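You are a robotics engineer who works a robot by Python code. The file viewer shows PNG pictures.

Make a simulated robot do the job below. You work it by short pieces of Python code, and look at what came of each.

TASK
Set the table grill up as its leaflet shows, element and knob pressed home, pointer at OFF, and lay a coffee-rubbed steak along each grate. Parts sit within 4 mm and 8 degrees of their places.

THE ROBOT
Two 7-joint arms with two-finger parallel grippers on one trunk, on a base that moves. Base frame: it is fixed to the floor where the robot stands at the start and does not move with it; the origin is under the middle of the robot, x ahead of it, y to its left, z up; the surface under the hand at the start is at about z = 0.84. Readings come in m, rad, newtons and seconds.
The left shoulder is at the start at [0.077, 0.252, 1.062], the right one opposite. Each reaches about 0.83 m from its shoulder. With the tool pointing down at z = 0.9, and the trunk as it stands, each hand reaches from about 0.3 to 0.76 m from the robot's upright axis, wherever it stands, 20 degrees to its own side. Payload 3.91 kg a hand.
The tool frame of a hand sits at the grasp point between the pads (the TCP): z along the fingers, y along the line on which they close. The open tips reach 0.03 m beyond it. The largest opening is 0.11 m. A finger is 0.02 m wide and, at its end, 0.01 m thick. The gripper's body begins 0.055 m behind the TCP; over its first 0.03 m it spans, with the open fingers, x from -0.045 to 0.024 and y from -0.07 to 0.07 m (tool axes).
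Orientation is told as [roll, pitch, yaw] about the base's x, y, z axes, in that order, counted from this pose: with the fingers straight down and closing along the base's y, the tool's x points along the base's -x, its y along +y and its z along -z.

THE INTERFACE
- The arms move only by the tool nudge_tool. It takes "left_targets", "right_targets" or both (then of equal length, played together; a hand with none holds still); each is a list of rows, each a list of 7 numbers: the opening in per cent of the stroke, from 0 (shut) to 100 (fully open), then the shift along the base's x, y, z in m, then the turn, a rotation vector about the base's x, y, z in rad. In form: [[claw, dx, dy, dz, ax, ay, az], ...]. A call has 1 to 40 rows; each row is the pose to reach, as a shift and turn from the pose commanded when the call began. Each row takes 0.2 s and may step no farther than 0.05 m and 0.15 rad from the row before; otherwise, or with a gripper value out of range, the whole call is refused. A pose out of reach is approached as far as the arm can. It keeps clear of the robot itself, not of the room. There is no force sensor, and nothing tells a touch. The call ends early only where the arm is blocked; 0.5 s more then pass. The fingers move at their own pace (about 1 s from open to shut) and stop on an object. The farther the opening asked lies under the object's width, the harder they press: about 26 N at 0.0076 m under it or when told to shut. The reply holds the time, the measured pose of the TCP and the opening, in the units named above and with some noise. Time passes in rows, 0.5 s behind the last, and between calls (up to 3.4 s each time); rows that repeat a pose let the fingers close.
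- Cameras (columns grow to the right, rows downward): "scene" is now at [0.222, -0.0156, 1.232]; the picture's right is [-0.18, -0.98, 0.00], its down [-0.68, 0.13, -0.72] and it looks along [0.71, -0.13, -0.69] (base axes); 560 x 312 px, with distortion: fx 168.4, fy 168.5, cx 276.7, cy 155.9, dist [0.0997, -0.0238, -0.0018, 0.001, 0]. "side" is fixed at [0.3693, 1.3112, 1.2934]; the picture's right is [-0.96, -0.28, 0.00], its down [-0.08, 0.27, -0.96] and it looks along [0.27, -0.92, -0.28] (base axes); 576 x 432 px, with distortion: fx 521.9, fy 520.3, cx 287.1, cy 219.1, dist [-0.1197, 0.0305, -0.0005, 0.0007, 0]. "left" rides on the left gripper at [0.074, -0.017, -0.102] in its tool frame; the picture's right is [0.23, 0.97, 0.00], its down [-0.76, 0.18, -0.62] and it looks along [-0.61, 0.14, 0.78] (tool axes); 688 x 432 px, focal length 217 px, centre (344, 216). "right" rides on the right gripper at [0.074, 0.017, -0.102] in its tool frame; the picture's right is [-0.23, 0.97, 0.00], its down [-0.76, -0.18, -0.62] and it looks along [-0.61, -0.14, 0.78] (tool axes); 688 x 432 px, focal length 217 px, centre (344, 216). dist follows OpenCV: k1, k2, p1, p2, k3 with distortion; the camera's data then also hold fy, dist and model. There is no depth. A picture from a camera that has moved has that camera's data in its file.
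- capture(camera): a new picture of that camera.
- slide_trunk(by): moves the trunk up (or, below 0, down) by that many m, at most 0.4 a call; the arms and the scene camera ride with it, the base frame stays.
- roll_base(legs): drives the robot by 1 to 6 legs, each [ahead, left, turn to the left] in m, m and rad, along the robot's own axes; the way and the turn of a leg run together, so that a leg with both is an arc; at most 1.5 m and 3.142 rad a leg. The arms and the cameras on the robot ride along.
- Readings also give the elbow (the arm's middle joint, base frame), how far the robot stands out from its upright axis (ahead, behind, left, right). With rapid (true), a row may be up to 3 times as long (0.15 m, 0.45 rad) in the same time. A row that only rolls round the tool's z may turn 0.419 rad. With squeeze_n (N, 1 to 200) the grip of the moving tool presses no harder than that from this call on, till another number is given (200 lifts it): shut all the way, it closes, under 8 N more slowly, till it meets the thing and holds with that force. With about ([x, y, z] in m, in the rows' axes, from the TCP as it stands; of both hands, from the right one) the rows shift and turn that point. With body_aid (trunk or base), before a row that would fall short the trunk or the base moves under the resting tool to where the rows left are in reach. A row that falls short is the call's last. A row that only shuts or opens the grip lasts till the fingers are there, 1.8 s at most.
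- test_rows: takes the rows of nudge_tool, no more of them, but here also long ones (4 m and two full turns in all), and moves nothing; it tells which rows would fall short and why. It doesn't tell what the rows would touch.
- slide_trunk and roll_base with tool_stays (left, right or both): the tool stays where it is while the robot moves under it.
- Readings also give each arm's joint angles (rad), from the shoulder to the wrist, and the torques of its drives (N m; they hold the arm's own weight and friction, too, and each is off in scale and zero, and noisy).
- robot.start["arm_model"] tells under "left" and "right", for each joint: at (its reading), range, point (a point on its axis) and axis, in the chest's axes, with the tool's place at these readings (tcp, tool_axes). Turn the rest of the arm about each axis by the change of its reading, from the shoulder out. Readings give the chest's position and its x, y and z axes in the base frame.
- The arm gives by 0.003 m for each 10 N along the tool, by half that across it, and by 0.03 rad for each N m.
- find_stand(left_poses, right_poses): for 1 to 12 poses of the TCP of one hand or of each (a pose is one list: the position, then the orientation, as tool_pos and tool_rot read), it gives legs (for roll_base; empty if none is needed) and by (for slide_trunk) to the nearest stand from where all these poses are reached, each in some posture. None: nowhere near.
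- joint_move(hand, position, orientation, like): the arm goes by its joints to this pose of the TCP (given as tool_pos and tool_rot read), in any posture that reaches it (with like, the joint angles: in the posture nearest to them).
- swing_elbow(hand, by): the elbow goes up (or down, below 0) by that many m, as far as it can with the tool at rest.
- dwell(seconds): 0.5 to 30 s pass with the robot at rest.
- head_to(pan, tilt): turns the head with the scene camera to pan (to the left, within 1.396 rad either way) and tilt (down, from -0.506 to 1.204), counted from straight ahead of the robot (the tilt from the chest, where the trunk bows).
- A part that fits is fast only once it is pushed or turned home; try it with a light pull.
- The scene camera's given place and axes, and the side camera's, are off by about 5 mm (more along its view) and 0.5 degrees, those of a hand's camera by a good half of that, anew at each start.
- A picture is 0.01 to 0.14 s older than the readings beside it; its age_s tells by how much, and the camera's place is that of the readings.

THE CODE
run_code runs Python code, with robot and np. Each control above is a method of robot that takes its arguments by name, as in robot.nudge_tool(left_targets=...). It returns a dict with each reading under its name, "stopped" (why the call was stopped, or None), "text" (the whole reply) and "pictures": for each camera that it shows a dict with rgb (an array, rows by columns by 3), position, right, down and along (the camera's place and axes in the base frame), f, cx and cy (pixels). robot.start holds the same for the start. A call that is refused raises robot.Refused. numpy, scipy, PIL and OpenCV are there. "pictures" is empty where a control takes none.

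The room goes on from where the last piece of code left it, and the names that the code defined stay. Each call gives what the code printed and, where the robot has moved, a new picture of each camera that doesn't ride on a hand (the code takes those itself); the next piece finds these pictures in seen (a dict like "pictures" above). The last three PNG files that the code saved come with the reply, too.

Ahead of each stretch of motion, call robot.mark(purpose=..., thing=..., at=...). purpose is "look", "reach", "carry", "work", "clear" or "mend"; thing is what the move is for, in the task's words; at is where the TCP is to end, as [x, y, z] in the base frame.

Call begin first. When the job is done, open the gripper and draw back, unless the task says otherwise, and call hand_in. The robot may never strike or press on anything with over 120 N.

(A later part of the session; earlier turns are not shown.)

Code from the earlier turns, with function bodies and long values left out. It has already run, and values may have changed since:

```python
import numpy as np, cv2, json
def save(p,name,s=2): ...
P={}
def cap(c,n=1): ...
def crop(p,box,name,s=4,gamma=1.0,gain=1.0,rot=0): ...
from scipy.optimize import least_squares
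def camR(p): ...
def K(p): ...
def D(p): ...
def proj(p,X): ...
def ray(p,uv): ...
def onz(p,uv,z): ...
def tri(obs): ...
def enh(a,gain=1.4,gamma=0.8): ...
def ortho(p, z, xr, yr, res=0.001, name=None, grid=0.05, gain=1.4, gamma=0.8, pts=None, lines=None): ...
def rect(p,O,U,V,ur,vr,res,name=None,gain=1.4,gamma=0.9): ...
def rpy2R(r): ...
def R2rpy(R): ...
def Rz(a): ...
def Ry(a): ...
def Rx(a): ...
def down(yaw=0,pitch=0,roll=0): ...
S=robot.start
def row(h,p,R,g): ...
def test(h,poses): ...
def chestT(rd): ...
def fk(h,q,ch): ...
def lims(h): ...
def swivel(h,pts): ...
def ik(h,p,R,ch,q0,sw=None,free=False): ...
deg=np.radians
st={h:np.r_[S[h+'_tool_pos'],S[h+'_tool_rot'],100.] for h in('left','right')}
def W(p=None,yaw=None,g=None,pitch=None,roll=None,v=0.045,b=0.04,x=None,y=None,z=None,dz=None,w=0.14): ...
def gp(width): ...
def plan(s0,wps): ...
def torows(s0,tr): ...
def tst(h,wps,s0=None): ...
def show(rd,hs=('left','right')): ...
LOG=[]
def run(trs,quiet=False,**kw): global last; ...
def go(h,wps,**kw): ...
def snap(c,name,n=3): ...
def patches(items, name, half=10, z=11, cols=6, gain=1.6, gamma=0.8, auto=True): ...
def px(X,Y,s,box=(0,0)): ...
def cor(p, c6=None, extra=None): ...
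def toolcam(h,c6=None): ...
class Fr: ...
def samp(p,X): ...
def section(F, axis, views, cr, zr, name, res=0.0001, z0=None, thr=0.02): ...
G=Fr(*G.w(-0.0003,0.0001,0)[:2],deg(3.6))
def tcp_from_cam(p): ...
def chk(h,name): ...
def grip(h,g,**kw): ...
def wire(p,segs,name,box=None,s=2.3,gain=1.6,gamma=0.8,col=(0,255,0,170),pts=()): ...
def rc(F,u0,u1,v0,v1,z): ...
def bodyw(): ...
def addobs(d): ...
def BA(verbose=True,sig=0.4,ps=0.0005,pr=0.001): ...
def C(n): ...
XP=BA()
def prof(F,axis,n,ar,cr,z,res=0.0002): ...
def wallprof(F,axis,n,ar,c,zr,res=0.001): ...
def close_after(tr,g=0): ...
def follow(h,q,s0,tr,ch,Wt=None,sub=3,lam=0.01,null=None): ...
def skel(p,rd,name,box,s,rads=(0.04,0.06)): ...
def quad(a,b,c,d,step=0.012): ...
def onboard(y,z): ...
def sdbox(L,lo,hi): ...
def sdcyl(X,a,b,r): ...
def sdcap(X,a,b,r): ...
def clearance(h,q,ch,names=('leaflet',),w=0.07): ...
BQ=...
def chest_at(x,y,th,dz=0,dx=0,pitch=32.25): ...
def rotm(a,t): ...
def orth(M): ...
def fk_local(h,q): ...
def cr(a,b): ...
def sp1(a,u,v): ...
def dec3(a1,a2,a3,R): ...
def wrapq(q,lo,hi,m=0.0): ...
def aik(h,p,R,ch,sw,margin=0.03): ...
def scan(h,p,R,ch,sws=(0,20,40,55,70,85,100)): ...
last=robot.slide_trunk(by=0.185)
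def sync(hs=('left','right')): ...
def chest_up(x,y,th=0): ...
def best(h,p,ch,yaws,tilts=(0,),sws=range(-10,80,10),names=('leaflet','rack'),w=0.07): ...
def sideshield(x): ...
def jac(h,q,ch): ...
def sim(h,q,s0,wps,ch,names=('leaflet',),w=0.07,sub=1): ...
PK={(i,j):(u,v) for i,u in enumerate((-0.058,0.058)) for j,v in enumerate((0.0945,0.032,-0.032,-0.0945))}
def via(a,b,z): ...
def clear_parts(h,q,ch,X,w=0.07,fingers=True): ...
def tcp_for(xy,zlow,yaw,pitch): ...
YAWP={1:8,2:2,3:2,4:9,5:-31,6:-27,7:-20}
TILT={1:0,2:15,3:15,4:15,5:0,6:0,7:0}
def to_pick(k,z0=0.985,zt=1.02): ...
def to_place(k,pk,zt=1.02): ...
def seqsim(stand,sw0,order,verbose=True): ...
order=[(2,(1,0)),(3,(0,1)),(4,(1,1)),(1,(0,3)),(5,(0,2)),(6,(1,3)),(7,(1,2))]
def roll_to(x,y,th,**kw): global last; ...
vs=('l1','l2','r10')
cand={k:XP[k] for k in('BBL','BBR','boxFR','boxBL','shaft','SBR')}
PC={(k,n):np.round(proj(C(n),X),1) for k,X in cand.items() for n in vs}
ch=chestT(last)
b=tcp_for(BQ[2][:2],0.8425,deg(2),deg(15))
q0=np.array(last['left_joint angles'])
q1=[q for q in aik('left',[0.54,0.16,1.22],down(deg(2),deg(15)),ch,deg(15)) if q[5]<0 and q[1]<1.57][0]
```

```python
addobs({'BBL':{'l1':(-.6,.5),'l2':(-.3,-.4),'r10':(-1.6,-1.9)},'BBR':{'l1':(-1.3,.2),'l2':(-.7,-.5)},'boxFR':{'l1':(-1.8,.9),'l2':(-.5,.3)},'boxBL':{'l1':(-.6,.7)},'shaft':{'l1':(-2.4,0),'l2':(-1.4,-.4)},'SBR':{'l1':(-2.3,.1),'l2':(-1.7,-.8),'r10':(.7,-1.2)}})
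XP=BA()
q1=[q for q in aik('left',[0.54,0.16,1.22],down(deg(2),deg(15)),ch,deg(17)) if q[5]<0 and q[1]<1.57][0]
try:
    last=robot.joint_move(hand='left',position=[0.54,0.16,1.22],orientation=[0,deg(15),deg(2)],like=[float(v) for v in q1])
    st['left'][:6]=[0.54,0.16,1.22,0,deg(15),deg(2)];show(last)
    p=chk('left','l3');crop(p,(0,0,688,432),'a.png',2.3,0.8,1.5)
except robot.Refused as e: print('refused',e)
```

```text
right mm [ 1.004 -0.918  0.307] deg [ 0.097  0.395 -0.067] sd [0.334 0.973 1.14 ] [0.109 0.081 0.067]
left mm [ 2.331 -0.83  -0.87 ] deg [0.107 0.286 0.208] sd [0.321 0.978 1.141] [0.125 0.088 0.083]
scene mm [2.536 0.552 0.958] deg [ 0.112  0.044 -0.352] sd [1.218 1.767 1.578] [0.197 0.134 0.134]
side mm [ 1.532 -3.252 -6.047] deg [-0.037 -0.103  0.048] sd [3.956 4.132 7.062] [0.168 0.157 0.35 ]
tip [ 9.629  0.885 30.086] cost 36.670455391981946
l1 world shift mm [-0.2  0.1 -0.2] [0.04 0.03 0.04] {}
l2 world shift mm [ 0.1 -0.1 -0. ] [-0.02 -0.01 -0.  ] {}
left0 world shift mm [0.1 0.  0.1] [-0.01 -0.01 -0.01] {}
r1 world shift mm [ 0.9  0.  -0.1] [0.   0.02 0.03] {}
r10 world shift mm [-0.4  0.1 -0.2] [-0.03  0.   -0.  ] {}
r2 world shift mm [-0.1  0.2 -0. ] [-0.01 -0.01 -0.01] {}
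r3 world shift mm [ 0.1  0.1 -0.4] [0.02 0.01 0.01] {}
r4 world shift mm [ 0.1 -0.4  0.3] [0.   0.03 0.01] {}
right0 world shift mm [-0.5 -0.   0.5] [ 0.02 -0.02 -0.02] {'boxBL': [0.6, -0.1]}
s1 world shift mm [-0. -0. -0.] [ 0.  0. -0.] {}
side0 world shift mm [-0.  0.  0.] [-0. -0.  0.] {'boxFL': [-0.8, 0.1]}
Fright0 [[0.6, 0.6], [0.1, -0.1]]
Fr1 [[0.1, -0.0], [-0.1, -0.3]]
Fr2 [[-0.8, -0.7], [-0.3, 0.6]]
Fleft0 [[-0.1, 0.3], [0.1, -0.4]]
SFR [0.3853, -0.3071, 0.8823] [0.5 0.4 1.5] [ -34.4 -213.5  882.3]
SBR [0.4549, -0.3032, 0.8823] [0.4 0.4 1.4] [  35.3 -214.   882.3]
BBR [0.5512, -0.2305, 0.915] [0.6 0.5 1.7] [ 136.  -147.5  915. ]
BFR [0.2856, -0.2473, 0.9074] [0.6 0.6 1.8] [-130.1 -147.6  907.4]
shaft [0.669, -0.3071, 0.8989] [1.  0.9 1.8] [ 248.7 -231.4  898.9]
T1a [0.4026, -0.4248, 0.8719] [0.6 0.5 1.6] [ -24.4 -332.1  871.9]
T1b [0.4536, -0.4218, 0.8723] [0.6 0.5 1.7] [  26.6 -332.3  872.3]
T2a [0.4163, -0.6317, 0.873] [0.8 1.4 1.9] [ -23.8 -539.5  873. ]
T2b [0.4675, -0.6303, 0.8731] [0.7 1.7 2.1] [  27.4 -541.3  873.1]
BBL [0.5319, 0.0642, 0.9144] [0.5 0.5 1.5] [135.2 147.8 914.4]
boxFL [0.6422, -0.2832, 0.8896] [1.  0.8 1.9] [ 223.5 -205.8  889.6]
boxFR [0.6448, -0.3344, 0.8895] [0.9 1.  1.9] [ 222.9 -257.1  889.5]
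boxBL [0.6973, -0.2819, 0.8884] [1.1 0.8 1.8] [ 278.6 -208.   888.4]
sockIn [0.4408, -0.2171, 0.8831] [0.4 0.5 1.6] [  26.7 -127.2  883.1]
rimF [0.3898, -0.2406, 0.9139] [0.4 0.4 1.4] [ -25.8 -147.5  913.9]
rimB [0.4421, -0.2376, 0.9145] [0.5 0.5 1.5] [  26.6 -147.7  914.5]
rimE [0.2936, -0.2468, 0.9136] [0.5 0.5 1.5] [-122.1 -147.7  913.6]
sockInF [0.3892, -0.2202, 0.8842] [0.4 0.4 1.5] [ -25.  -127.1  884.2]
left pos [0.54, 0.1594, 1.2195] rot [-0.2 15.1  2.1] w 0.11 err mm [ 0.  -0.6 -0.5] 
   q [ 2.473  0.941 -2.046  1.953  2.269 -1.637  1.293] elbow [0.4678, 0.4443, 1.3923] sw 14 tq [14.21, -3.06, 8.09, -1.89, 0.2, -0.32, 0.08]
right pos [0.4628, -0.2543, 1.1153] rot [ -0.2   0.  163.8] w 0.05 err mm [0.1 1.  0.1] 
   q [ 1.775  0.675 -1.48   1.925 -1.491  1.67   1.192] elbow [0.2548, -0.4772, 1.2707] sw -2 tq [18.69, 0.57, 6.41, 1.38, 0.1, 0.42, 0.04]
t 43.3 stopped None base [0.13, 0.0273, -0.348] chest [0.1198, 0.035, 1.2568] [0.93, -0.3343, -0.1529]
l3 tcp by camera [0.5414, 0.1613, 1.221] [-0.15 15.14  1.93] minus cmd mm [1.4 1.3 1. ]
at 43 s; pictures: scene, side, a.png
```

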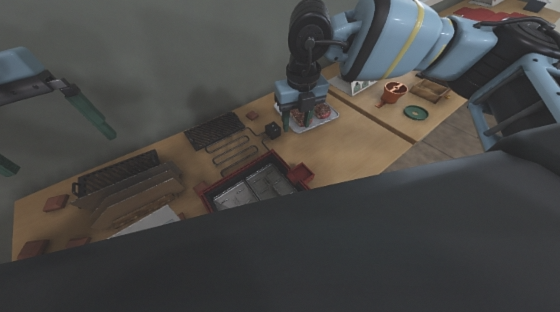

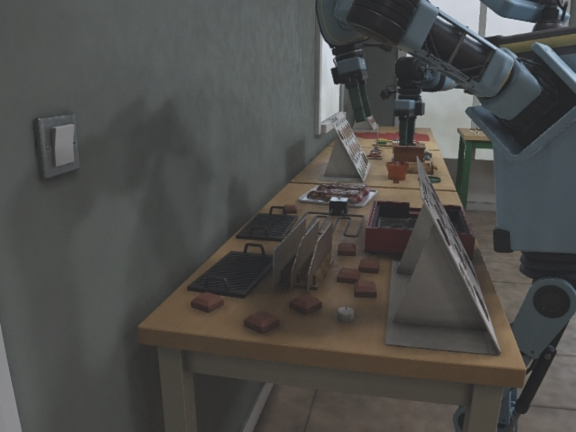

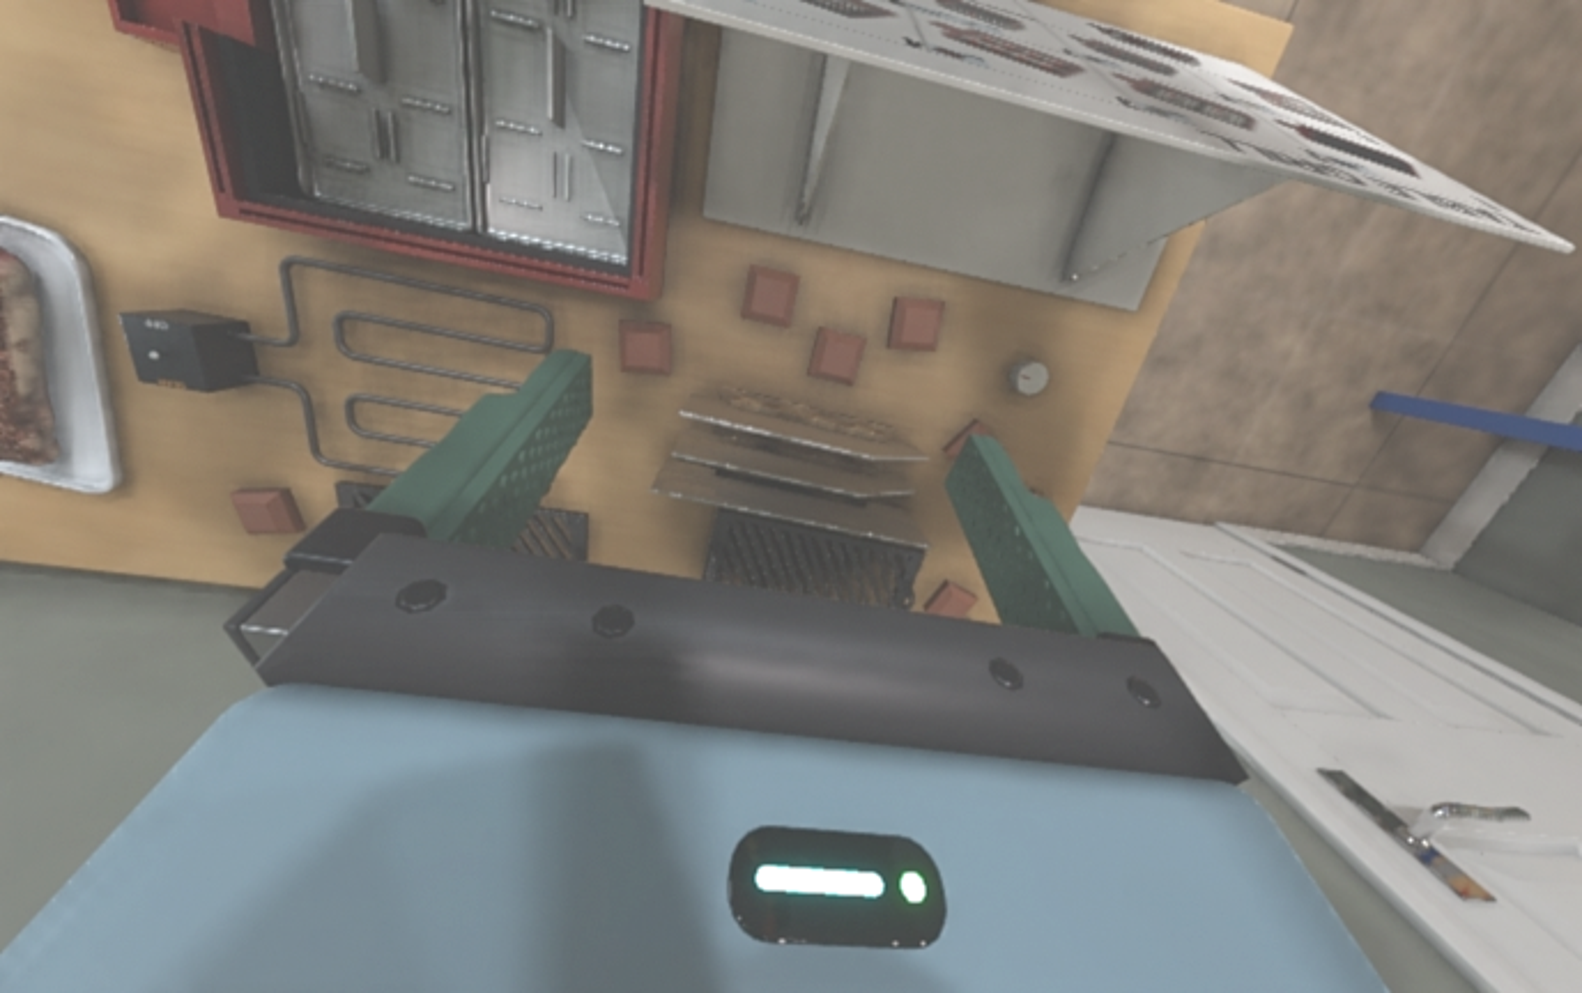

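```python
from scipy.spatial import ConvexHull
BD=[0.023,0.010,0.015,0.0175]
def bq_verts(x,y,a,z0=0.84,d=None):
    d=BD if d is None else d;F=Fr(x,y,a);su=np.array([1,1,-1,-1]);sv=np.array([1,-1,-1,1])
    return np.vstack([F.w(su*d[0],sv*d[0],z0),F.w(su*d[0],sv*d[0],z0+d[1]),F.w(su*d[2],sv*d[2],z0+d[3])])
def bq_wire(V): return [V[[0,1,2,3,0]],V[[4,5,6,7,4]],V[[8,9,10,11,8]]]+[V[[i,i+4,i+8]] for i in range(4)]
def bil(p,uv):
    uv=np.asarray(uv,np.float32);return cv2.remap(p['rgb'].astype(np.float32),uv[...,0],uv[...,1],cv2.INTER_LINEAR,borderMode=cv2.BORDER_REPLICATE)
def red(c): c=np.log(np.clip(c,1,None)+3);return c[...,0]+c[...,2]-2*c[...,1]
def sil_edges(p,V,win,n=10,test=None):
    uv=proj(p,V);hull=ConvexHull(uv).vertices;cen=uv[hull].mean(0);out=[]
    for i,j in zip(hull,np.roll(hull,-1)):
        L=np.linalg.norm(uv[j]-uv[i])
        if L<5: continue
        nn=np.array([uv[j,1]-uv[i,1],uv[i,0]-uv[j,0]])/L
        if nn@(uv[i]-cen)<0: nn=-nn
        m=min(2.5/L,0.3)
        for t in np.linspace(m,1-m,max(2,min(int(L/2),30))):
            c=uv[i]+(uv[j]-uv[i])*t
            if not(2<c[0]<p['rgb'].shape[1]-3 and 2<c[1]<p['rgb'].shape[0]-3): continue
            ds=np.arange(-win,win+0.01,0.25);pr=bil(p,(c+ds[:,None]*nn)[None])[0];a,b=pr[:4].mean(0),pr[-4:].mean(0)
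            if not(red(a)>0.08 and red(a)-red(b)>0.12 and a[0]>a[1]*1.15) or (b[1]>b[0]*1.12): continue
            v=b-a
            if np.linalg.norm(v)<9: continue
            f=(pr-a)@v/(v@v);g=np.diff(f);k=np.argmax(np.convolve(g,np.ones(3),'same'));lo,hi=max(k-5,0),min(k+6,len(g));gg=np.clip(g[lo:hi],0,None)**2
            d0=((ds[lo:hi]+0.125)*gg).sum()/gg.sum();out.append((i,j,c+d0*nn))
    return out
def sil_res(p,V,ed):
    if not ed: return np.zeros(0)
    uv=proj(p,V);I=np.array([e[0] for e in ed]);J=np.array([e[1] for e in ed]);Q=np.array([e[2] for e in ed]);t=uv[J]-uv[I];t/=np.linalg.norm(t,axis=1,keepdims=True)
    return (Q-uv[I])[:,0]*t[:,1]-(Q-uv[I])[:,1]*t[:,0]
def fit_sil(pics,fun,x0,wins=(5,3,2.5),prior=None):
    x=np.array(x0,float)
    for w in wins:
        eds=[sil_edges(p,fun(x),w) for p in pics]
        f=lambda y:np.concatenate([sil_res(p,fun(y),e) for p,e in zip(pics,eds)]+[(y-x0)/(np.ones(len(x))*0.05 if prior is None else prior)*0.4])
        s=least_squares(f,x,loss='cauchy',f_scale=0.5,x_scale=0.001);x=s.x
    return x,np.median(np.abs(s.fun)),[len(e) for e in eds]
def fit_bq(pics,x,y,a,z0=0.84,wins=(5,3,2.5)):
    r,e,n=fit_sil(pics,lambda v:bq_verts(v[0],v[1],v[2],z0),[x,y,deg(a)],wins,np.array([0.02,0.02,0.5]));print('  bq (%.4f, %.4f) %.1f deg  res %.2f n %s'%(r[0],r[1],np.degrees(r[2]),e,n));return (r[0],r[1],np.degrees(r[2]))
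r,e,n=fit_sil([C(k) for k in('r4','r10','l3','left0')],lambda v:bq_verts(v[0],v[1],v[2],v[7],v[3:7]),[0.507,0.161,deg(2),*BD,0.84],prior=np.array([.02,.02,.5,.005,.005,.005,.005,.002]));print(np.round(r,4).tolist(),e,n)
for k in range(1,9):
    print(k);BQ[k]=fit_bq([C(n) for n in(('left0','l1','l2','l3') if k<8 else('l1','l3','left0','s1'))],*BQ[k])
wire(C('l3'),sum([bq_wire(bq_verts(b[0],b[1],deg(b[2]))) for k,b in BQ.items() if k<9],[]),'a.png',(80,90,480,290),4)
wire(C('r10'),sum([bq_wire(bq_verts(b[0],b[1],deg(b[2]))) for k,b in BQ.items() if k<5],[]),'b.png',(0,0,200,140),7)
```

```text
[0.5077, 0.1586, 0.0328, 0.0229, 0.013, 0.015, 0.0175, 0.8412] 0.20975835592079567 [57, 49, 42, 39]
1
  bq (0.5806, 0.0561) 9.1 deg  res 0.22 n [38, 27, 31, 27]
2
  bq (0.5073, 0.1578) 2.4 deg  res 0.28 n [36, 27, 36, 42]
3
  bq (0.5435, 0.2322) -0.2 deg  res 0.31 n [20, 15, 45, 37]
4
  bq (0.4972, 0.2977) 8.6 deg  res 0.34 n [13, 11, 10, 36]
5
  bq (0.5998, 0.4044) -28.9 deg  res 0.23 n [23, 18, 18, 9]
6
  bq (0.6584, 0.4994) -25.7 deg  res 0.24 n [26, 25, 26, 0]
7
  bq (0.7889, 0.4531) -16.0 deg  res 0.36 n [26, 21, 29, 27]
8
  bq (0.8335, -0.2879) 14.4 deg  res 0.32 n [20, 25, 33, 14]
at 43 s; pictures: a.png, b.png
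```

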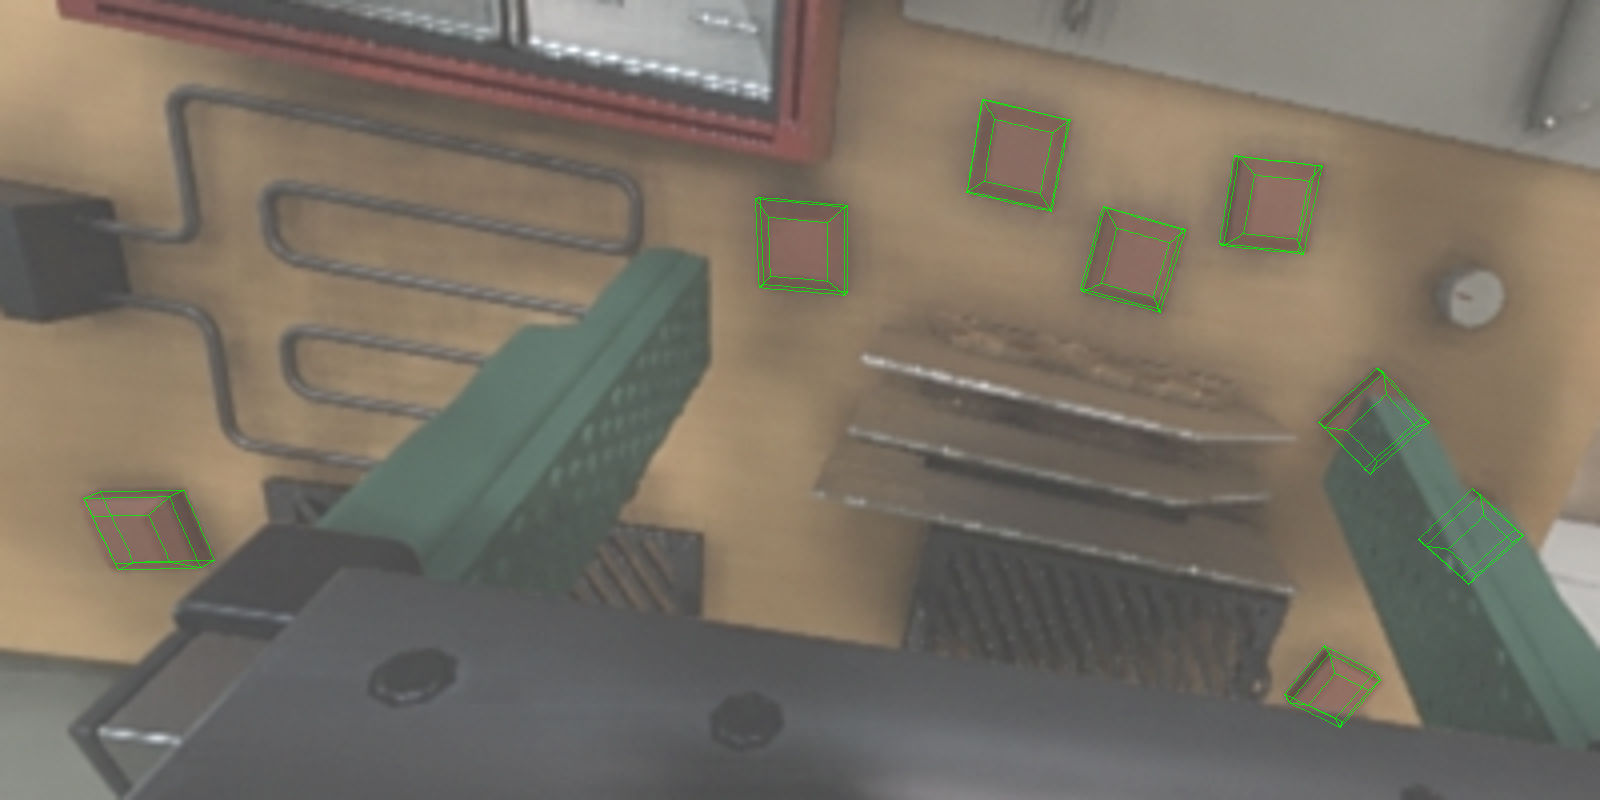

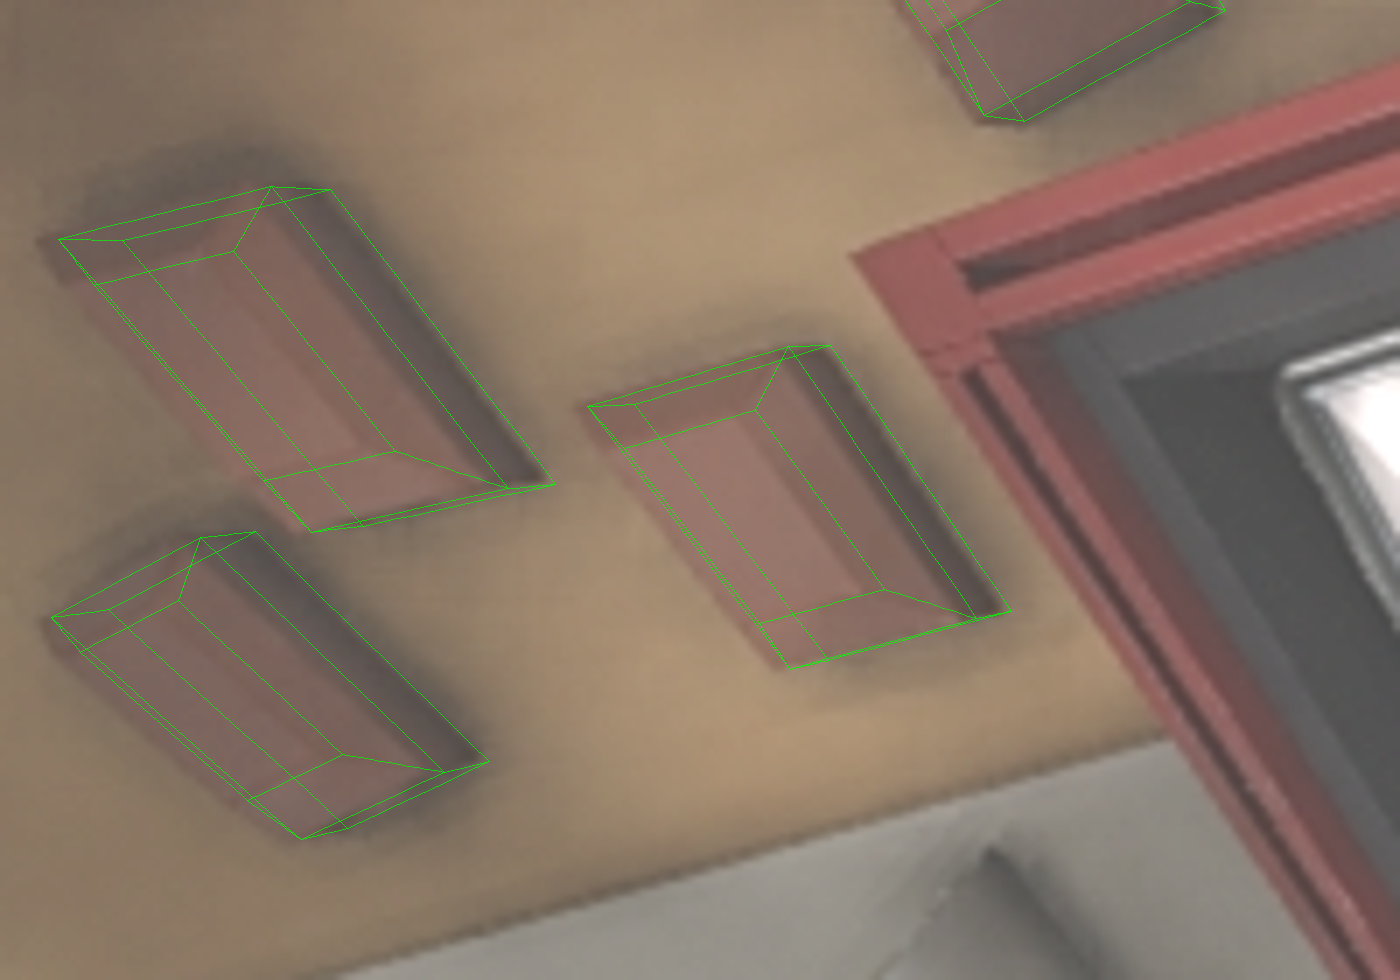

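```python
BD=[0.023,0.012,0.0145,0.020];ZT=0.8408
for k in range(1,9): BQ[k]=fit_bq([C(n) for n in(('left0','l1','l2','l3') if k<8 else('l1','l3','left0','s1'))],*BQ[k],z0=ZT)
def both(wl,wr): return {'left':plan(st['left'],wl),'right':plan(st['right'],wr)}
def pre(trs,names=('leaflet','rack'),w=0.066):
    for h,t in trs.items():
        print('model',h,sim(h,last[h+'_joint angles'],st[h],t,chestT(last),names,w,sub=2)[2])
    n=max(len(t) for t in trs.values());T={h:np.array(list(t)+[t[-1]]*(n-len(t))) for h,t in trs.items()};ix=np.unique(np.linspace(0,n-1,min(n,40)).round().astype(int))
    print(n,'rows',robot.test_rows(**{h+'_targets':torows(st[h],t[ix]) for h,t in T.items()})['text'])
b=tcp_for(BQ[2][:2],0.8435,deg(BQ[2][2]),deg(15));print(b)
trs=both([W((0.535,b[1],1.02),g=60,b=0.04),W((b[0],b[1],0.96),yaw=deg(BQ[2][2]),v=0.03,b=0.02),W(z=0.91,v=0.025)],[W((0.45,-0.61,1.10),yaw=deg(-120),g=60)])
pre(trs)
```

```text
bq (0.5797, 0.0566) 8.8 deg  res 0.20 n [38, 27, 34, 27]
  bq (0.5070, 0.1582) 2.4 deg  res 0.20 n [36, 27, 34, 42]
  bq (0.5432, 0.2323) 0.4 deg  res 0.30 n [22, 15, 46, 39]
  bq (0.4969, 0.2977) 9.5 deg  res 0.33 n [15, 11, 11, 38]
  bq (0.5995, 0.4037) -28.9 deg  res 0.22 n [23, 19, 20, 9]
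  bq (0.6577, 0.4987) -24.4 deg  res 0.31 n [26, 25, 31, 0]
  bq (0.7881, 0.4524) -17.1 deg  res 0.32 n [26, 21, 29, 25]
  bq (0.8320, -0.2878) 13.8 deg  res 0.21 n [20, 31, 36, 14]
[0.514 0.158 0.875]
model left clear 29 leaflet/cam at [0.52 0.16 0.97] | end clear 38 sw 28 | j3 margin 0.24 | err 0.0
model right clear 294 leaflet/hand at [ 0.46 -0.27  1.11] | end clear 428 sw -5 | j6 margin 0.32 | err 0.0
11 rows every row is in reach
at 43 s; pictures: scene, side
```

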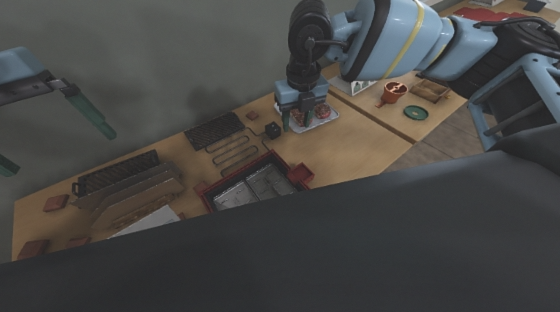

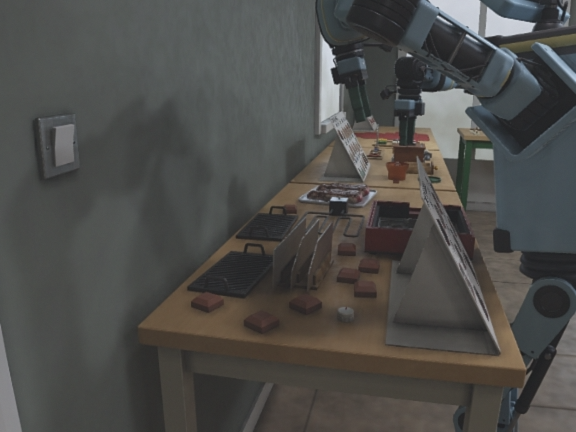

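```python
robot.mark(purpose="reach", thing="first briquette", at=[float(v) for v in b])
run(trs)
p=chk('left','l4');nb=fit_bq([p],*BQ[2],z0=ZT)
wire(p,sum([bq_wire(bq_verts(b_[0],b_[1],deg(b_[2]),ZT)) for k,b_ in BQ.items() if k<5],[]),'a.png')
snap('side','side8',2);skel(C('side8'),last,'b.png',(230,0,576,340),4)
print(clearance('left',last['left_joint angles'],chestT(last),('leaflet','rack')))
```

```text
left pos [0.5133, 0.1576, 0.9094] rot [-0.1 15.   2.3] w 0.0661 err mm [-0.7 -0.9 -0.6] 
   q [ 1.777  0.899 -2.192  2.012  1.646 -1.066  1.398] elbow [0.5175, 0.4188, 1.2544] sw 22 tq [15.19, 0.96, 7.28, 3.56, 0.17, -0.23, 0.07]
right pos [0.4503, -0.61, 1.0995] rot [  -0.5    0.1 -120.1] w 0.0655 err mm [ 0.3  0.  -0.5] 
   q [ 1.724  0.991 -1.489  1.154 -1.597  1.665 -1.229] elbow [0.1551, -0.5264, 1.2645] sw -4 tq [18.25, 1.0, 4.8, 1.54, 0.03, 0.25, 0.08]
t 45.8 stopped None base [0.13, 0.0273, -0.348] chest [0.1168, 0.0359, 1.2592] [0.932, -0.335, -0.1387]
{"left joints allow a turn about the tool's z of": [4.363, -1.571], "right joints allow a turn about the tool's z of": [4.189, -1.745]}
l4 tcp by camera [0.5132, 0.1583, 0.9113] [-0.08 15.07  2.19] minus cmd mm [-0.8 -0.2  1.3]
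  bq (0.5055, 0.1594) 2.0 deg  res 0.22 n [70]
(np.float64(0.03819116152457864), 'rack', 'hand')
at 46 s; pictures: scene, side, a.png, b.png
```

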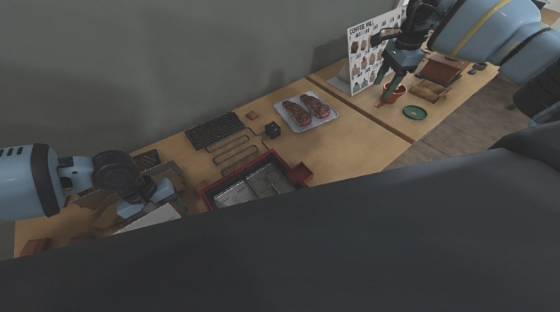

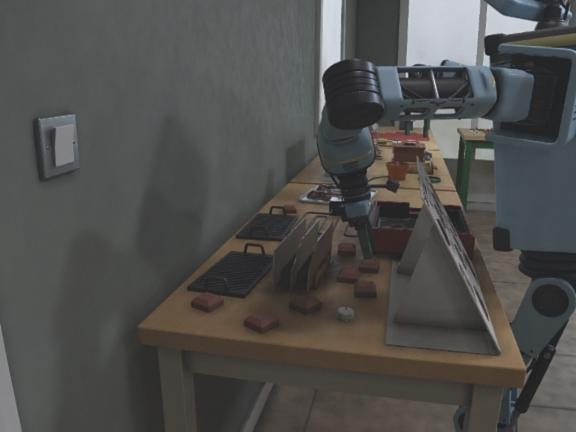

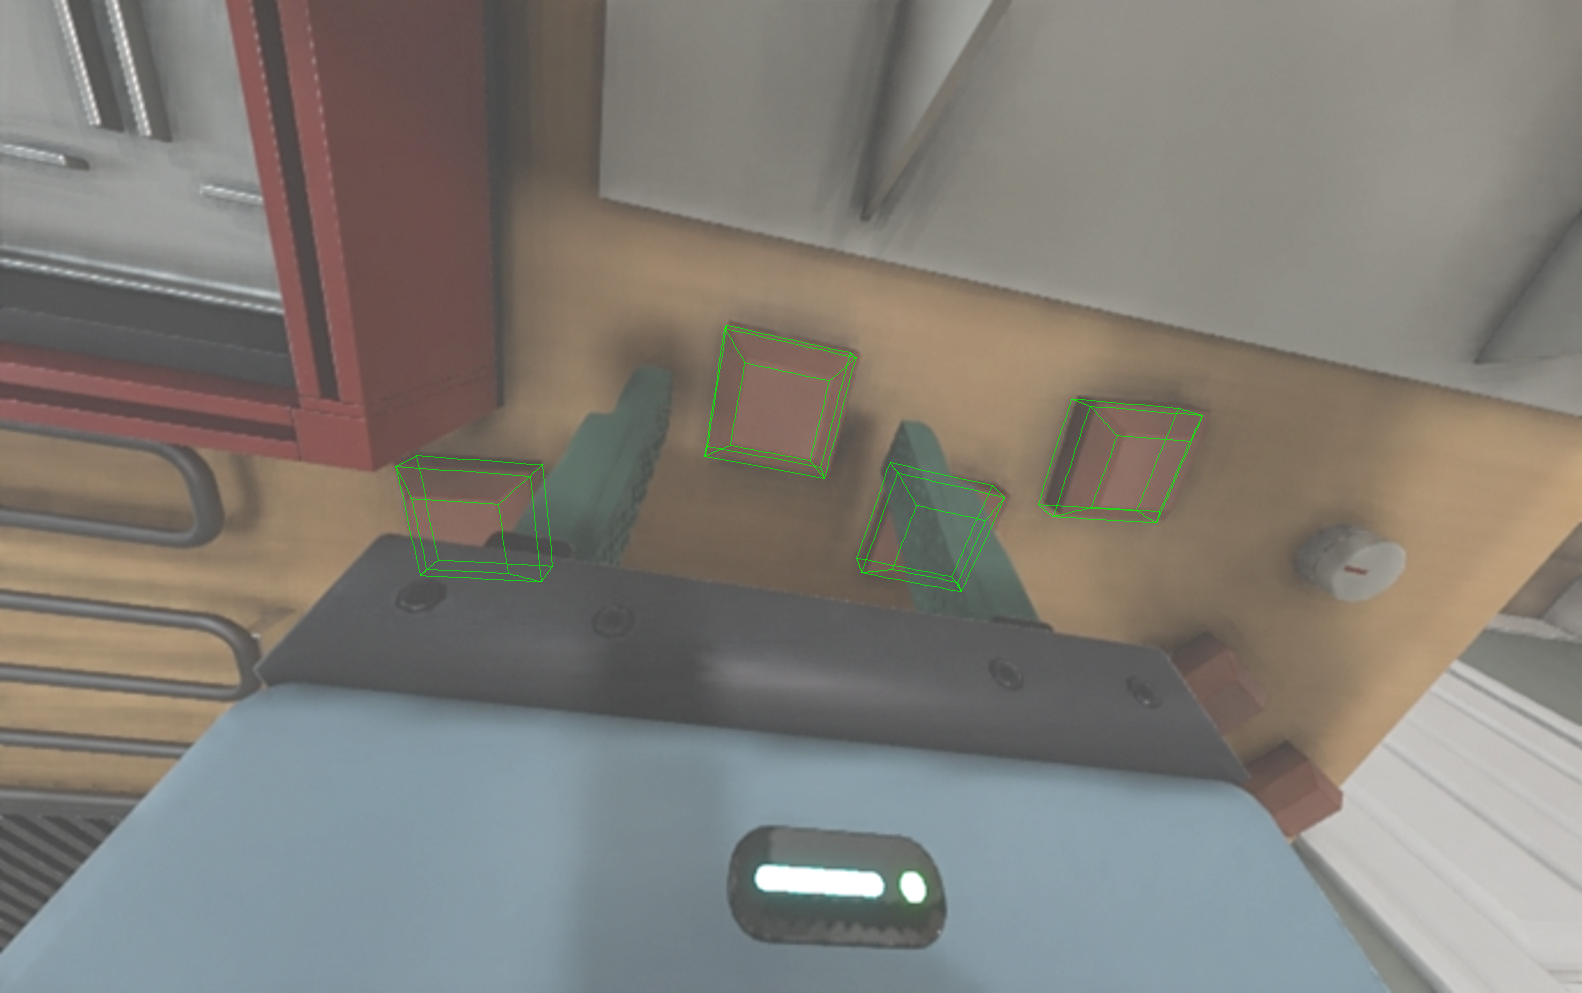

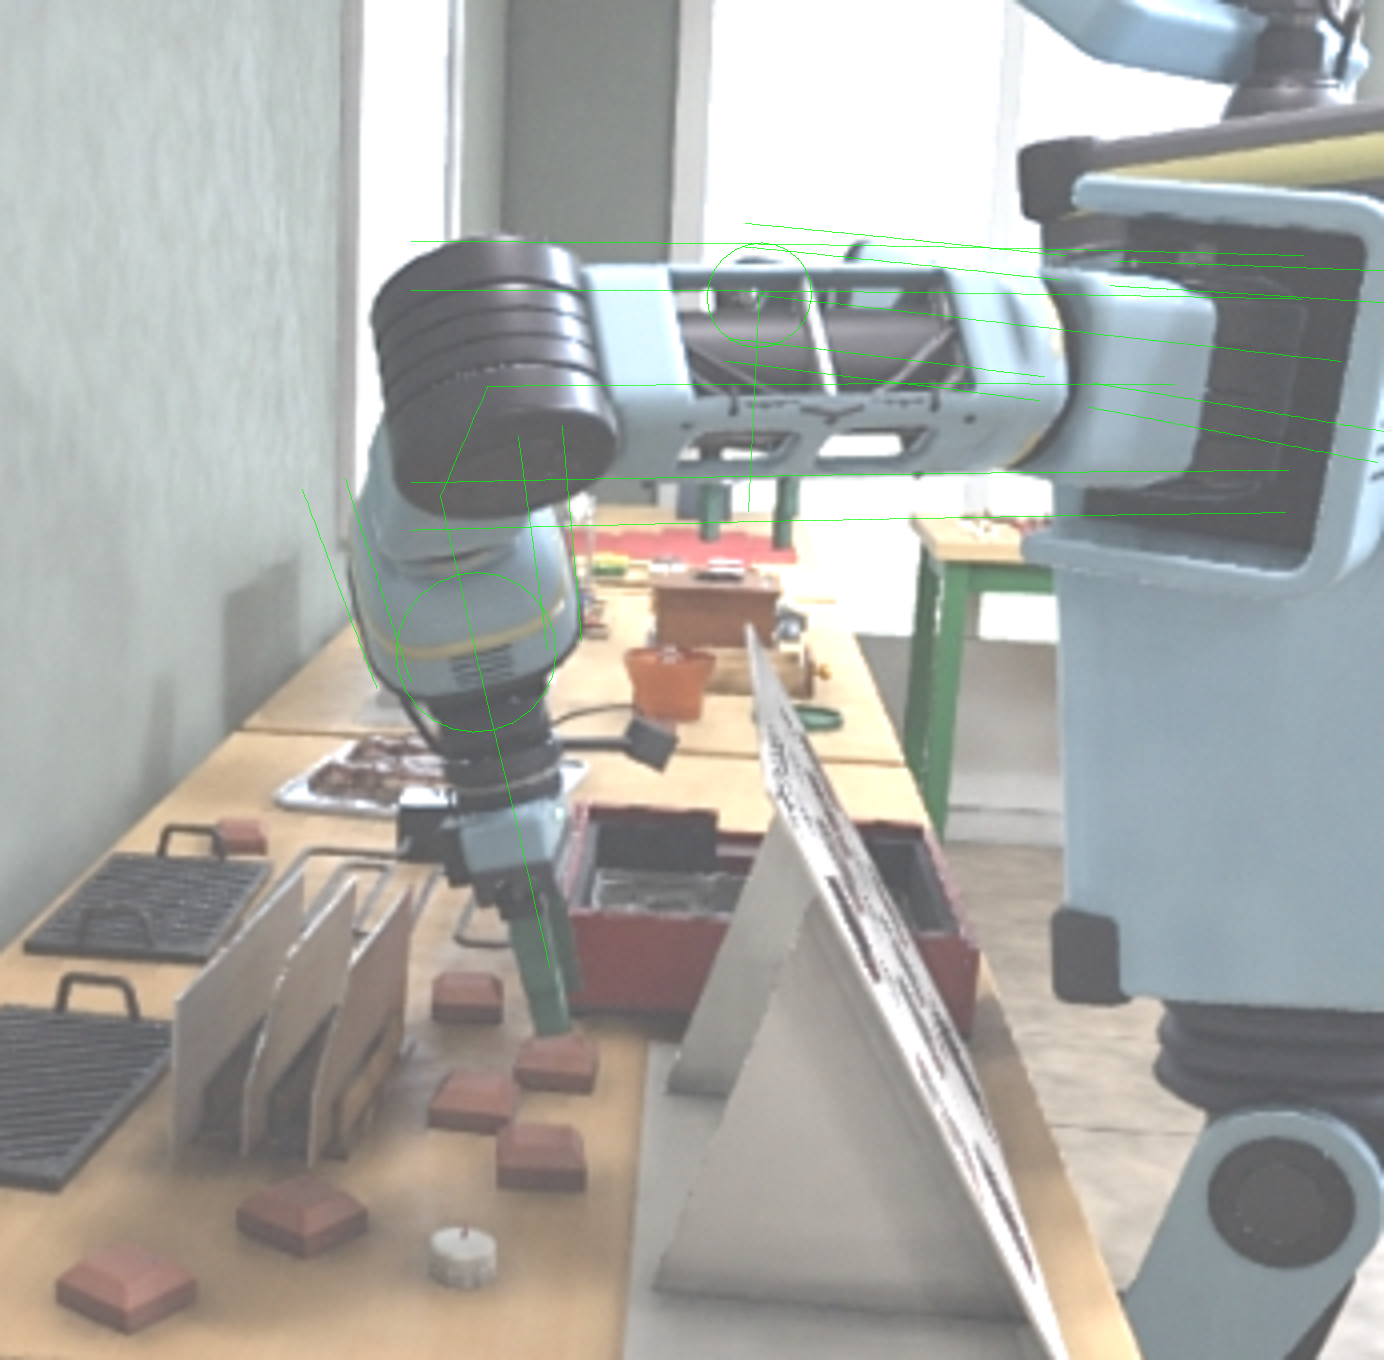

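```python
HELD={}
def camoff(h,name): return tcp_from_cam(P[name])[0]-st[h][:3]
def pick_bq(h,k,name_hover,name_grip,yaw0):
    p=C(name_hover);nb=fit_bq([p],*BQ[k],z0=ZT);o=camoff(h,name_hover);pitch=st[h][4]
    yaw=deg(nb[2]+90*np.round((yaw0-nb[2])/90));b=tcp_for(np.array(nb[:2])-o[:2],0.8435,yaw,pitch)
    run({h:close_after(plan(st[h],[W(b,yaw=yaw,v=0.02)]))})
    p=chk(h,name_grip);r=fit_bq([p],*nb,z0=ZT);t,R=tcp_from_cam(p)
    HELD[h]=dict(V=(bq_verts(r[0],r[1],deg(r[2]),ZT)-t)@R,k=k)
    print('held: bottom centre in tool mm',np.round(HELD[h]['V'][:4].mean(0)*1000,1),'yaw diff %.1f'%((r[2]-np.degrees(R2rpy(R)[2])+45)%90-45))
    uv=proj(p,[r[0],r[1],ZT+0.01]).astype(int);wire(p,bq_wire(bq_verts(r[0],r[1],deg(r[2]),ZT)),'a.png',(uv[0]-90,uv[1]-70,uv[0]+90,uv[1]+70),6)
pick_bq('left',2,'l4','l5',2)
```

```text
bq (0.5055, 0.1594) 2.0 deg  res 0.22 n [70]
left pos [0.5131, 0.1596, 0.8747] rot [-0.1 15.1  1.8] w 0.0453 err mm [-0.1 -0.2 -0.4] 
   q [ 1.66   0.885 -2.152  1.951  1.583 -1.044  1.379] elbow [0.5181, 0.413, 1.2289] sw 22 tq [14.79, 1.24, 7.02, 3.65, 0.18, -0.26, 0.09]
t 47.8 stopped None base [0.13, 0.0273, -0.348] chest [0.117, 0.0358, 1.2591] [0.9318, -0.3349, -0.1396]
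{"left joints allow a turn about the tool's z of": [4.363, -1.571]}
l5 tcp by camera [0.5134, 0.159, 0.8762] [-0.17 15.1   1.72] minus cmd mm [ 0.1 -0.8  1.1]
  bq (0.5055, 0.1593) 1.7 deg  res 0.17 n [46]
held: bottom centre in tool mm [-1.6  0.7 36.2] yaw diff -0.0
at 48 s; pictures: scene, side, a.png
```

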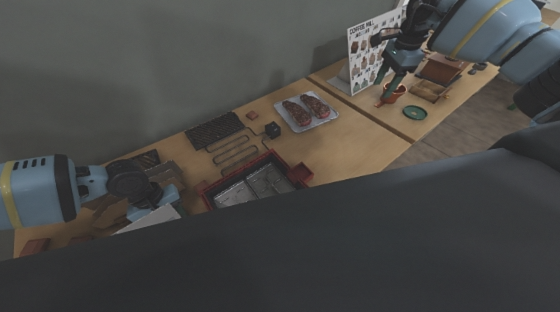

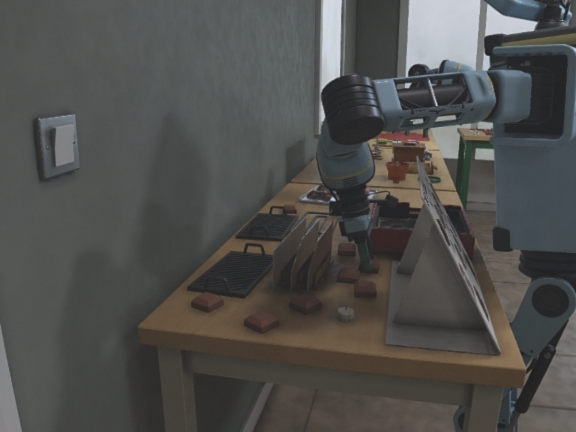

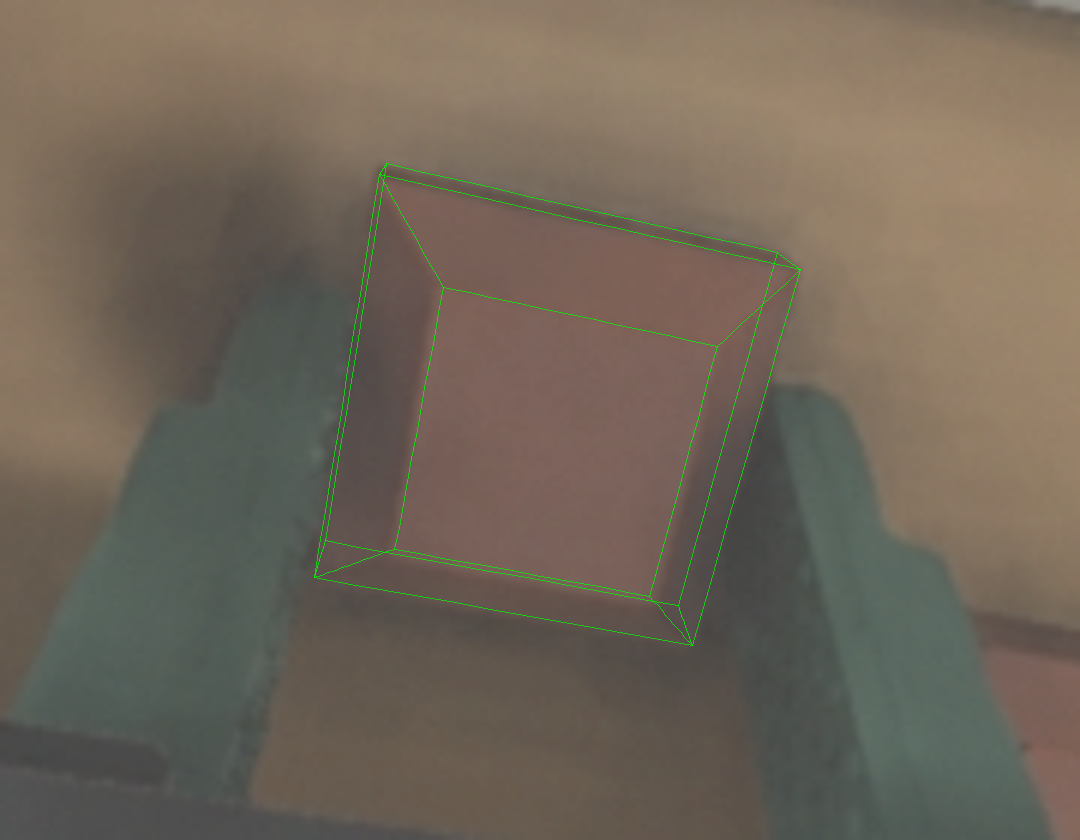

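```python
BD=[0.023,0.012,0.0151,0.020]
def evalm(Wt=None,nf=None,pr=False):
    e=[]
    for h,s0,q0,tr,q1,ch in LOG:
        if np.linalg.norm(tr[-1][:3]-s0[:3])<0.02: continue
        qs,_=follow(h,q0,s0,tr,ch,Wt=Wt,sub=1,null=(lambda q,h=h:nf(h,q)) if nf else None)
        f=lambda q:np.degrees(swivel(h,fk(h,q,ch)[2]));e.append(f(qs[-1])-f(q1))
    if pr: print(np.round(e,1))
    return np.array(e)
evalm(pr=True)
def nf1(k,pw):
    def f(h,q):
        lo,hi=lims(h);x=(q-(lo+hi)/2)/((hi-lo)/2);return -k*np.sign(x)*np.abs(x)**pw
    return f
for k,pw in((0.01,1),(0.03,1),(0.03,5),(0.1,9)): print(k,pw,np.round(evalm(nf=nf1(k,pw)),1))
s=least_squares(lambda x:np.r_[evalm(Wt=np.exp(np.r_[x[:3],0,x[3:]])),x*0.7],np.zeros(6),max_nfev=12,diff_step=None,x_scale=1);print(np.exp(s.x),np.round(s.fun[:-6],1))
```

```text
[-2.2  0.3 -0.1 -0.3  0.7  1.4  0.3 -3.3 -0.3  0.5  6.1  0.   2.5]
0.01 1 [-3.7 -0.6 -0.6 -2.9  0.   0.6 -0.  -6.3 -1.  -0.   3.7 -0.4  1.7]
0.03 1 [ -6.5  -2.2  -1.4  -7.7  -1.3  -0.9  -0.5 -11.8  -2.5  -1.   -0.8  -1.3   0.1]
0.03 5 [-2.1 -0.6 -0.6 -3.3 -0.6  0.4  0.  -5.4 -1.1 -0.1  2.9  0.8  1.4]
0.1 9 [-0.1 -0.8 -0.7 -4.  -1.   0.3  0.1 -4.6 -1.1 -0.1  1.1  1.6  0.7]
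[3.883 0.537 0.796 0.693 1.245 0.699] [ 0.   0.4 -0.9  0.8  0.1  1.6 -0.1 -1.  -1.3  1.1  0.6 -0.6  1.7]
at 48 s; pictures: none, as the robot has not moved
```

```python
WT2=np.exp(np.r_[s.x[:3],0,s.x[3:]])
from scipy.optimize import minimize
RD=dict(uc=0.058,vc=0.0312,off=0.0257,w=0.003,L=0.032,z0=0.002,z1=0.0075)
def ribs(F,zb,d=None):
    d=d or RD;out=[]
    for su in(1,-1):
        for sv in(1,-1):
            for du,dv,eu,ev in((1,0,d['w'],d['L']),(-1,0,d['w'],d['L']),(0,1,d['L'],d['w']),(0,-1,d['L'],d['w'])):
                u=su*d['uc']+du*d['off'];v=sv*d['vc']+dv*d['off']
                out.append(np.vstack([rc(F,u-eu/2,u+eu/2,v-ev/2,v+ev/2,zb+z)[:4] for z in(d['z0'],d['z1'])]))
    return out
def gradim(p,sg=0.6):
    g=cv2.GaussianBlur(np.log(p['rgb'].astype(np.float32).mean(2)+10),(0,0),sg);return cv2.Sobel(g,cv2.CV_32F,1,0,ksize=3)/8,cv2.Sobel(g,cv2.CV_32F,0,1,ksize=3)/8
from scipy.ndimage import map_coordinates as mc, binary_dilation
def freemask(p):
    a=cv2.GaussianBlur(p['rgb'].astype(np.float32),(0,0),1);m=(a[...,1]>a[...,0]*1.18)&(a[...,1]>a[...,2]*1.05)|((a[...,0]>a[...,1]*1.2))
    yy,xx=np.mgrid[:432,:688];h=p.get('raw',p)['cam']
    m|=(yy>(232+(xx-165)*0.1375)) if h=='left' else (yy>(232+(508-xx)*0.15))
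    return ~binary_dilation(m,iterations=3)
def rib_samples(p,Vs,mask):
    I=[];
    for r,V in enumerate(Vs):
        uv=proj(p,V)
        if not np.all(np.isfinite(uv)) or np.abs(uv).max()>1500: continue
        h=ConvexHull(uv).vertices
        for i,j in zip(h,np.roll(h,-1)):
            L=np.linalg.norm(V[j]-V[i])
            if L<0.02: continue
            for t in np.linspace(0.1,0.9,10):
                c=uv[i]+(uv[j]-uv[i])*t
                if 3<c[0]<684 and 3<c[1]<428 and mask[int(c[1]),int(c[0])]: I.append((r,i,j,t))
    I=np.array(I);return I[:,0].astype(int),I[:,1].astype(int),I[:,2].astype(int),I[:,3]
def rib_score(p,gr,Vs,I):
    uv=proj(p,np.array(Vs));a=uv[I[0],I[1]];b=uv[I[0],I[2]];c=a+(b-a)*I[3][:,None];t=(b-a)/np.linalg.norm(b-a,axis=1,keepdims=True)
    g=mc(gr[0],[c[:,1],c[:,0]],order=1)*t[:,1]-mc(gr[1],[c[:,1],c[:,0]],order=1)*t[:,0];return np.sqrt(np.abs(g)+1e-4).mean()
def shiftF(F,d): return Fr(*F.w(d[0],d[1],0)[:2],F.a+d[2])
def fit_tray(p,Fs,zb=0.855,rng=0.003,d=None,verbose=True):
    # one common shift for the given trays
    gr=gradim(p);m=freemask(p);F0=Fs[0]
    def Vs(x):
        A=np.array(sum([ribs(F,zb,d) for F in Fs],[]));return shiftF(F0,x).w(*np.moveaxis(F0.l(A),-1,0))
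    I=rib_samples(p,Vs([0,0,0]),m);g=np.arange(-rng,rng+1e-6,0.0005)
    sc=np.array([[rib_score(p,gr,Vs([a,b,0]),I) for b in g] for a in g]);i,j=np.unravel_index(sc.argmax(),sc.shape)
    r=minimize(lambda x:-rib_score(p,gr,Vs([x[0]/1000,x[1]/1000,x[2]/200]),I),[g[i]*1000,g[j]*1000,0],method='Nelder-Mead',options=dict(initial_simplex=np.array([g[i]*1000,g[j]*1000,0])+np.vstack([np.zeros(3),np.eye(3)*0.4]),xatol=0.03,fatol=1e-5))
    x=np.array([r.x[0]/1000,r.x[1]/1000,r.x[2]/200])
    if verbose: print('  tray shift mm',np.round(x[:2]*1000,2),'deg %.2f'%np.degrees(x[2]),'score %.3f (median %.3f)'%(-r.fun,np.median(sc)),len(I[0]))
    return shiftF(F0,x),Vs(x),-r.fun
def boxw(V): return [V[[0,1,2,3,0]],V[[4,5,6,7,4]]]+[V[[i,i+4]] for i in range(4)]
TA_=shiftF(G,[0.0003,0.0632,0]);TB_=shiftF(G,[0,-0.0635,0])
for z1 in(0.005,0.006,0.007,0.008,0.009):
  for w in(0.0025,0.003,0.0035):
    d=dict(RD,z1=z1,w=w);print(z1,w,[round(fit_tray(C(n),[F],d=d,rng=0.002,verbose=False)[2],4) for n,F in(('r9',TA_),('r9',TB_),('r5',TA_),('r10',TA_),('l4',TA_))])
```

```text
0.005 0.0025 [np.float64(0.2776), np.float64(0.2673), np.float64(0.2677), np.float64(0.4045), np.float64(0.3639)]
0.005 0.003 [np.float64(0.2839), np.float64(0.2641), np.float64(0.2603), np.float64(0.4018), np.float64(0.3344)]
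0.005 0.0035 [np.float64(0.29), np.float64(0.261), np.float64(0.2526), np.float64(0.4), np.float64(0.3035)]
0.006 0.0025 [np.float64(0.3013), np.float64(0.2778), np.float64(0.2737), np.float64(0.4032), np.float64(0.3286)]
0.006 0.003 [np.float64(0.3016), np.float64(0.2668), np.float64(0.2685), np.float64(0.4018), np.float64(0.3332)]
0.006 0.0035 [np.float64(0.2931), np.float64(0.2725), np.float64(0.2582), np.float64(0.3967), np.float64(0.3481)]
0.007 0.0025 [np.float64(0.3009), np.float64(0.2699), np.float64(0.2683), np.float64(0.4037), np.float64(0.3604)]
0.007 0.003 [np.float64(0.2775), np.float64(0.2825), np.float64(0.2651), np.float64(0.3995), np.float64(0.3679)]
0.007 0.0035 [np.float64(0.2827), np.float64(0.2701), np.float64(0.2562), np.float64(0.3894), np.float64(0.3594)]
0.008 0.0025 [np.float64(0.2892), np.float64(0.2694), np.float64(0.2613), np.float64(0.4025), np.float64(0.375)]
0.008 0.003 [np.float64(0.2783), np.float64(0.276), np.float64(0.2688), np.float64(0.3928), np.float64(0.3472)]
0.008 0.0035 [np.float64(0.2723), np.float64(0.2513), np.float64(0.2513), np.float64(0.379), np.float64(0.3365)]
0.009 0.0025 [np.float64(0.28), np.float64(0.2626), np.float64(0.2598), np.float64(0.3972), np.float64(0.3537)]
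0.009 0.003 [np.float64(0.2699), np.float64(0.2631), np.float64(0.2634), np.float64(0.3834), np.float64(0.2823)]
0.009 0.0035 [np.float64(0.2633), np.float64(0.2332), np.float64(0.2333), np.float64(0.37), np.float64(0.2892)]
at 48 s; pictures: none, as the robot has not moved
```

```python
RD.update(z1=0.007,w=0.003)
F,Vs,_=fit_tray(C('r9'),[TA_]);F2,Vs2,_=fit_tray(C('r9'),[TB_])
wire(C('r9'),sum([boxw(V) for V in list(Vs)+list(Vs2)],[]),'a.png',(70,0,420,200),4.5,gain=1.2,col=(0,255,0,110))
F,Vs,_=fit_tray(C('l4'),[TA_]);wire(C('l4'),sum([boxw(V) for V in Vs],[]),'b.png',(0,0,130,110),9,gain=1.5,col=(0,255,0,110))
F,Vs,_=fit_tray(C('r10'),[TA_]);F2,Vs2,_=fit_tray(C('r10'),[TB_])
wire(C('r10'),sum([boxw(V) for V in list(Vs)+list(Vs2)],[]),'c.png',(170,0,400,200),6,gain=1.1,col=(0,255,0,110))
```

```text
tray shift mm [ 0.5  -0.05] deg 0.00 score 0.278 (median 0.226) 276
  tray shift mm [0.07 1.58] deg -0.05 score 0.283 (median 0.205) 275
  tray shift mm [-1.02  0.41] deg 0.46 score 0.368 (median 0.216) 54
  tray shift mm [1.88 0.55] deg 0.10 score 0.400 (median 0.312) 320
  tray shift mm [ 1.65 -0.53] deg 0.14 score 0.309 (median 0.247) 320
at 48 s; pictures: a.png, b.png, c.png
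```

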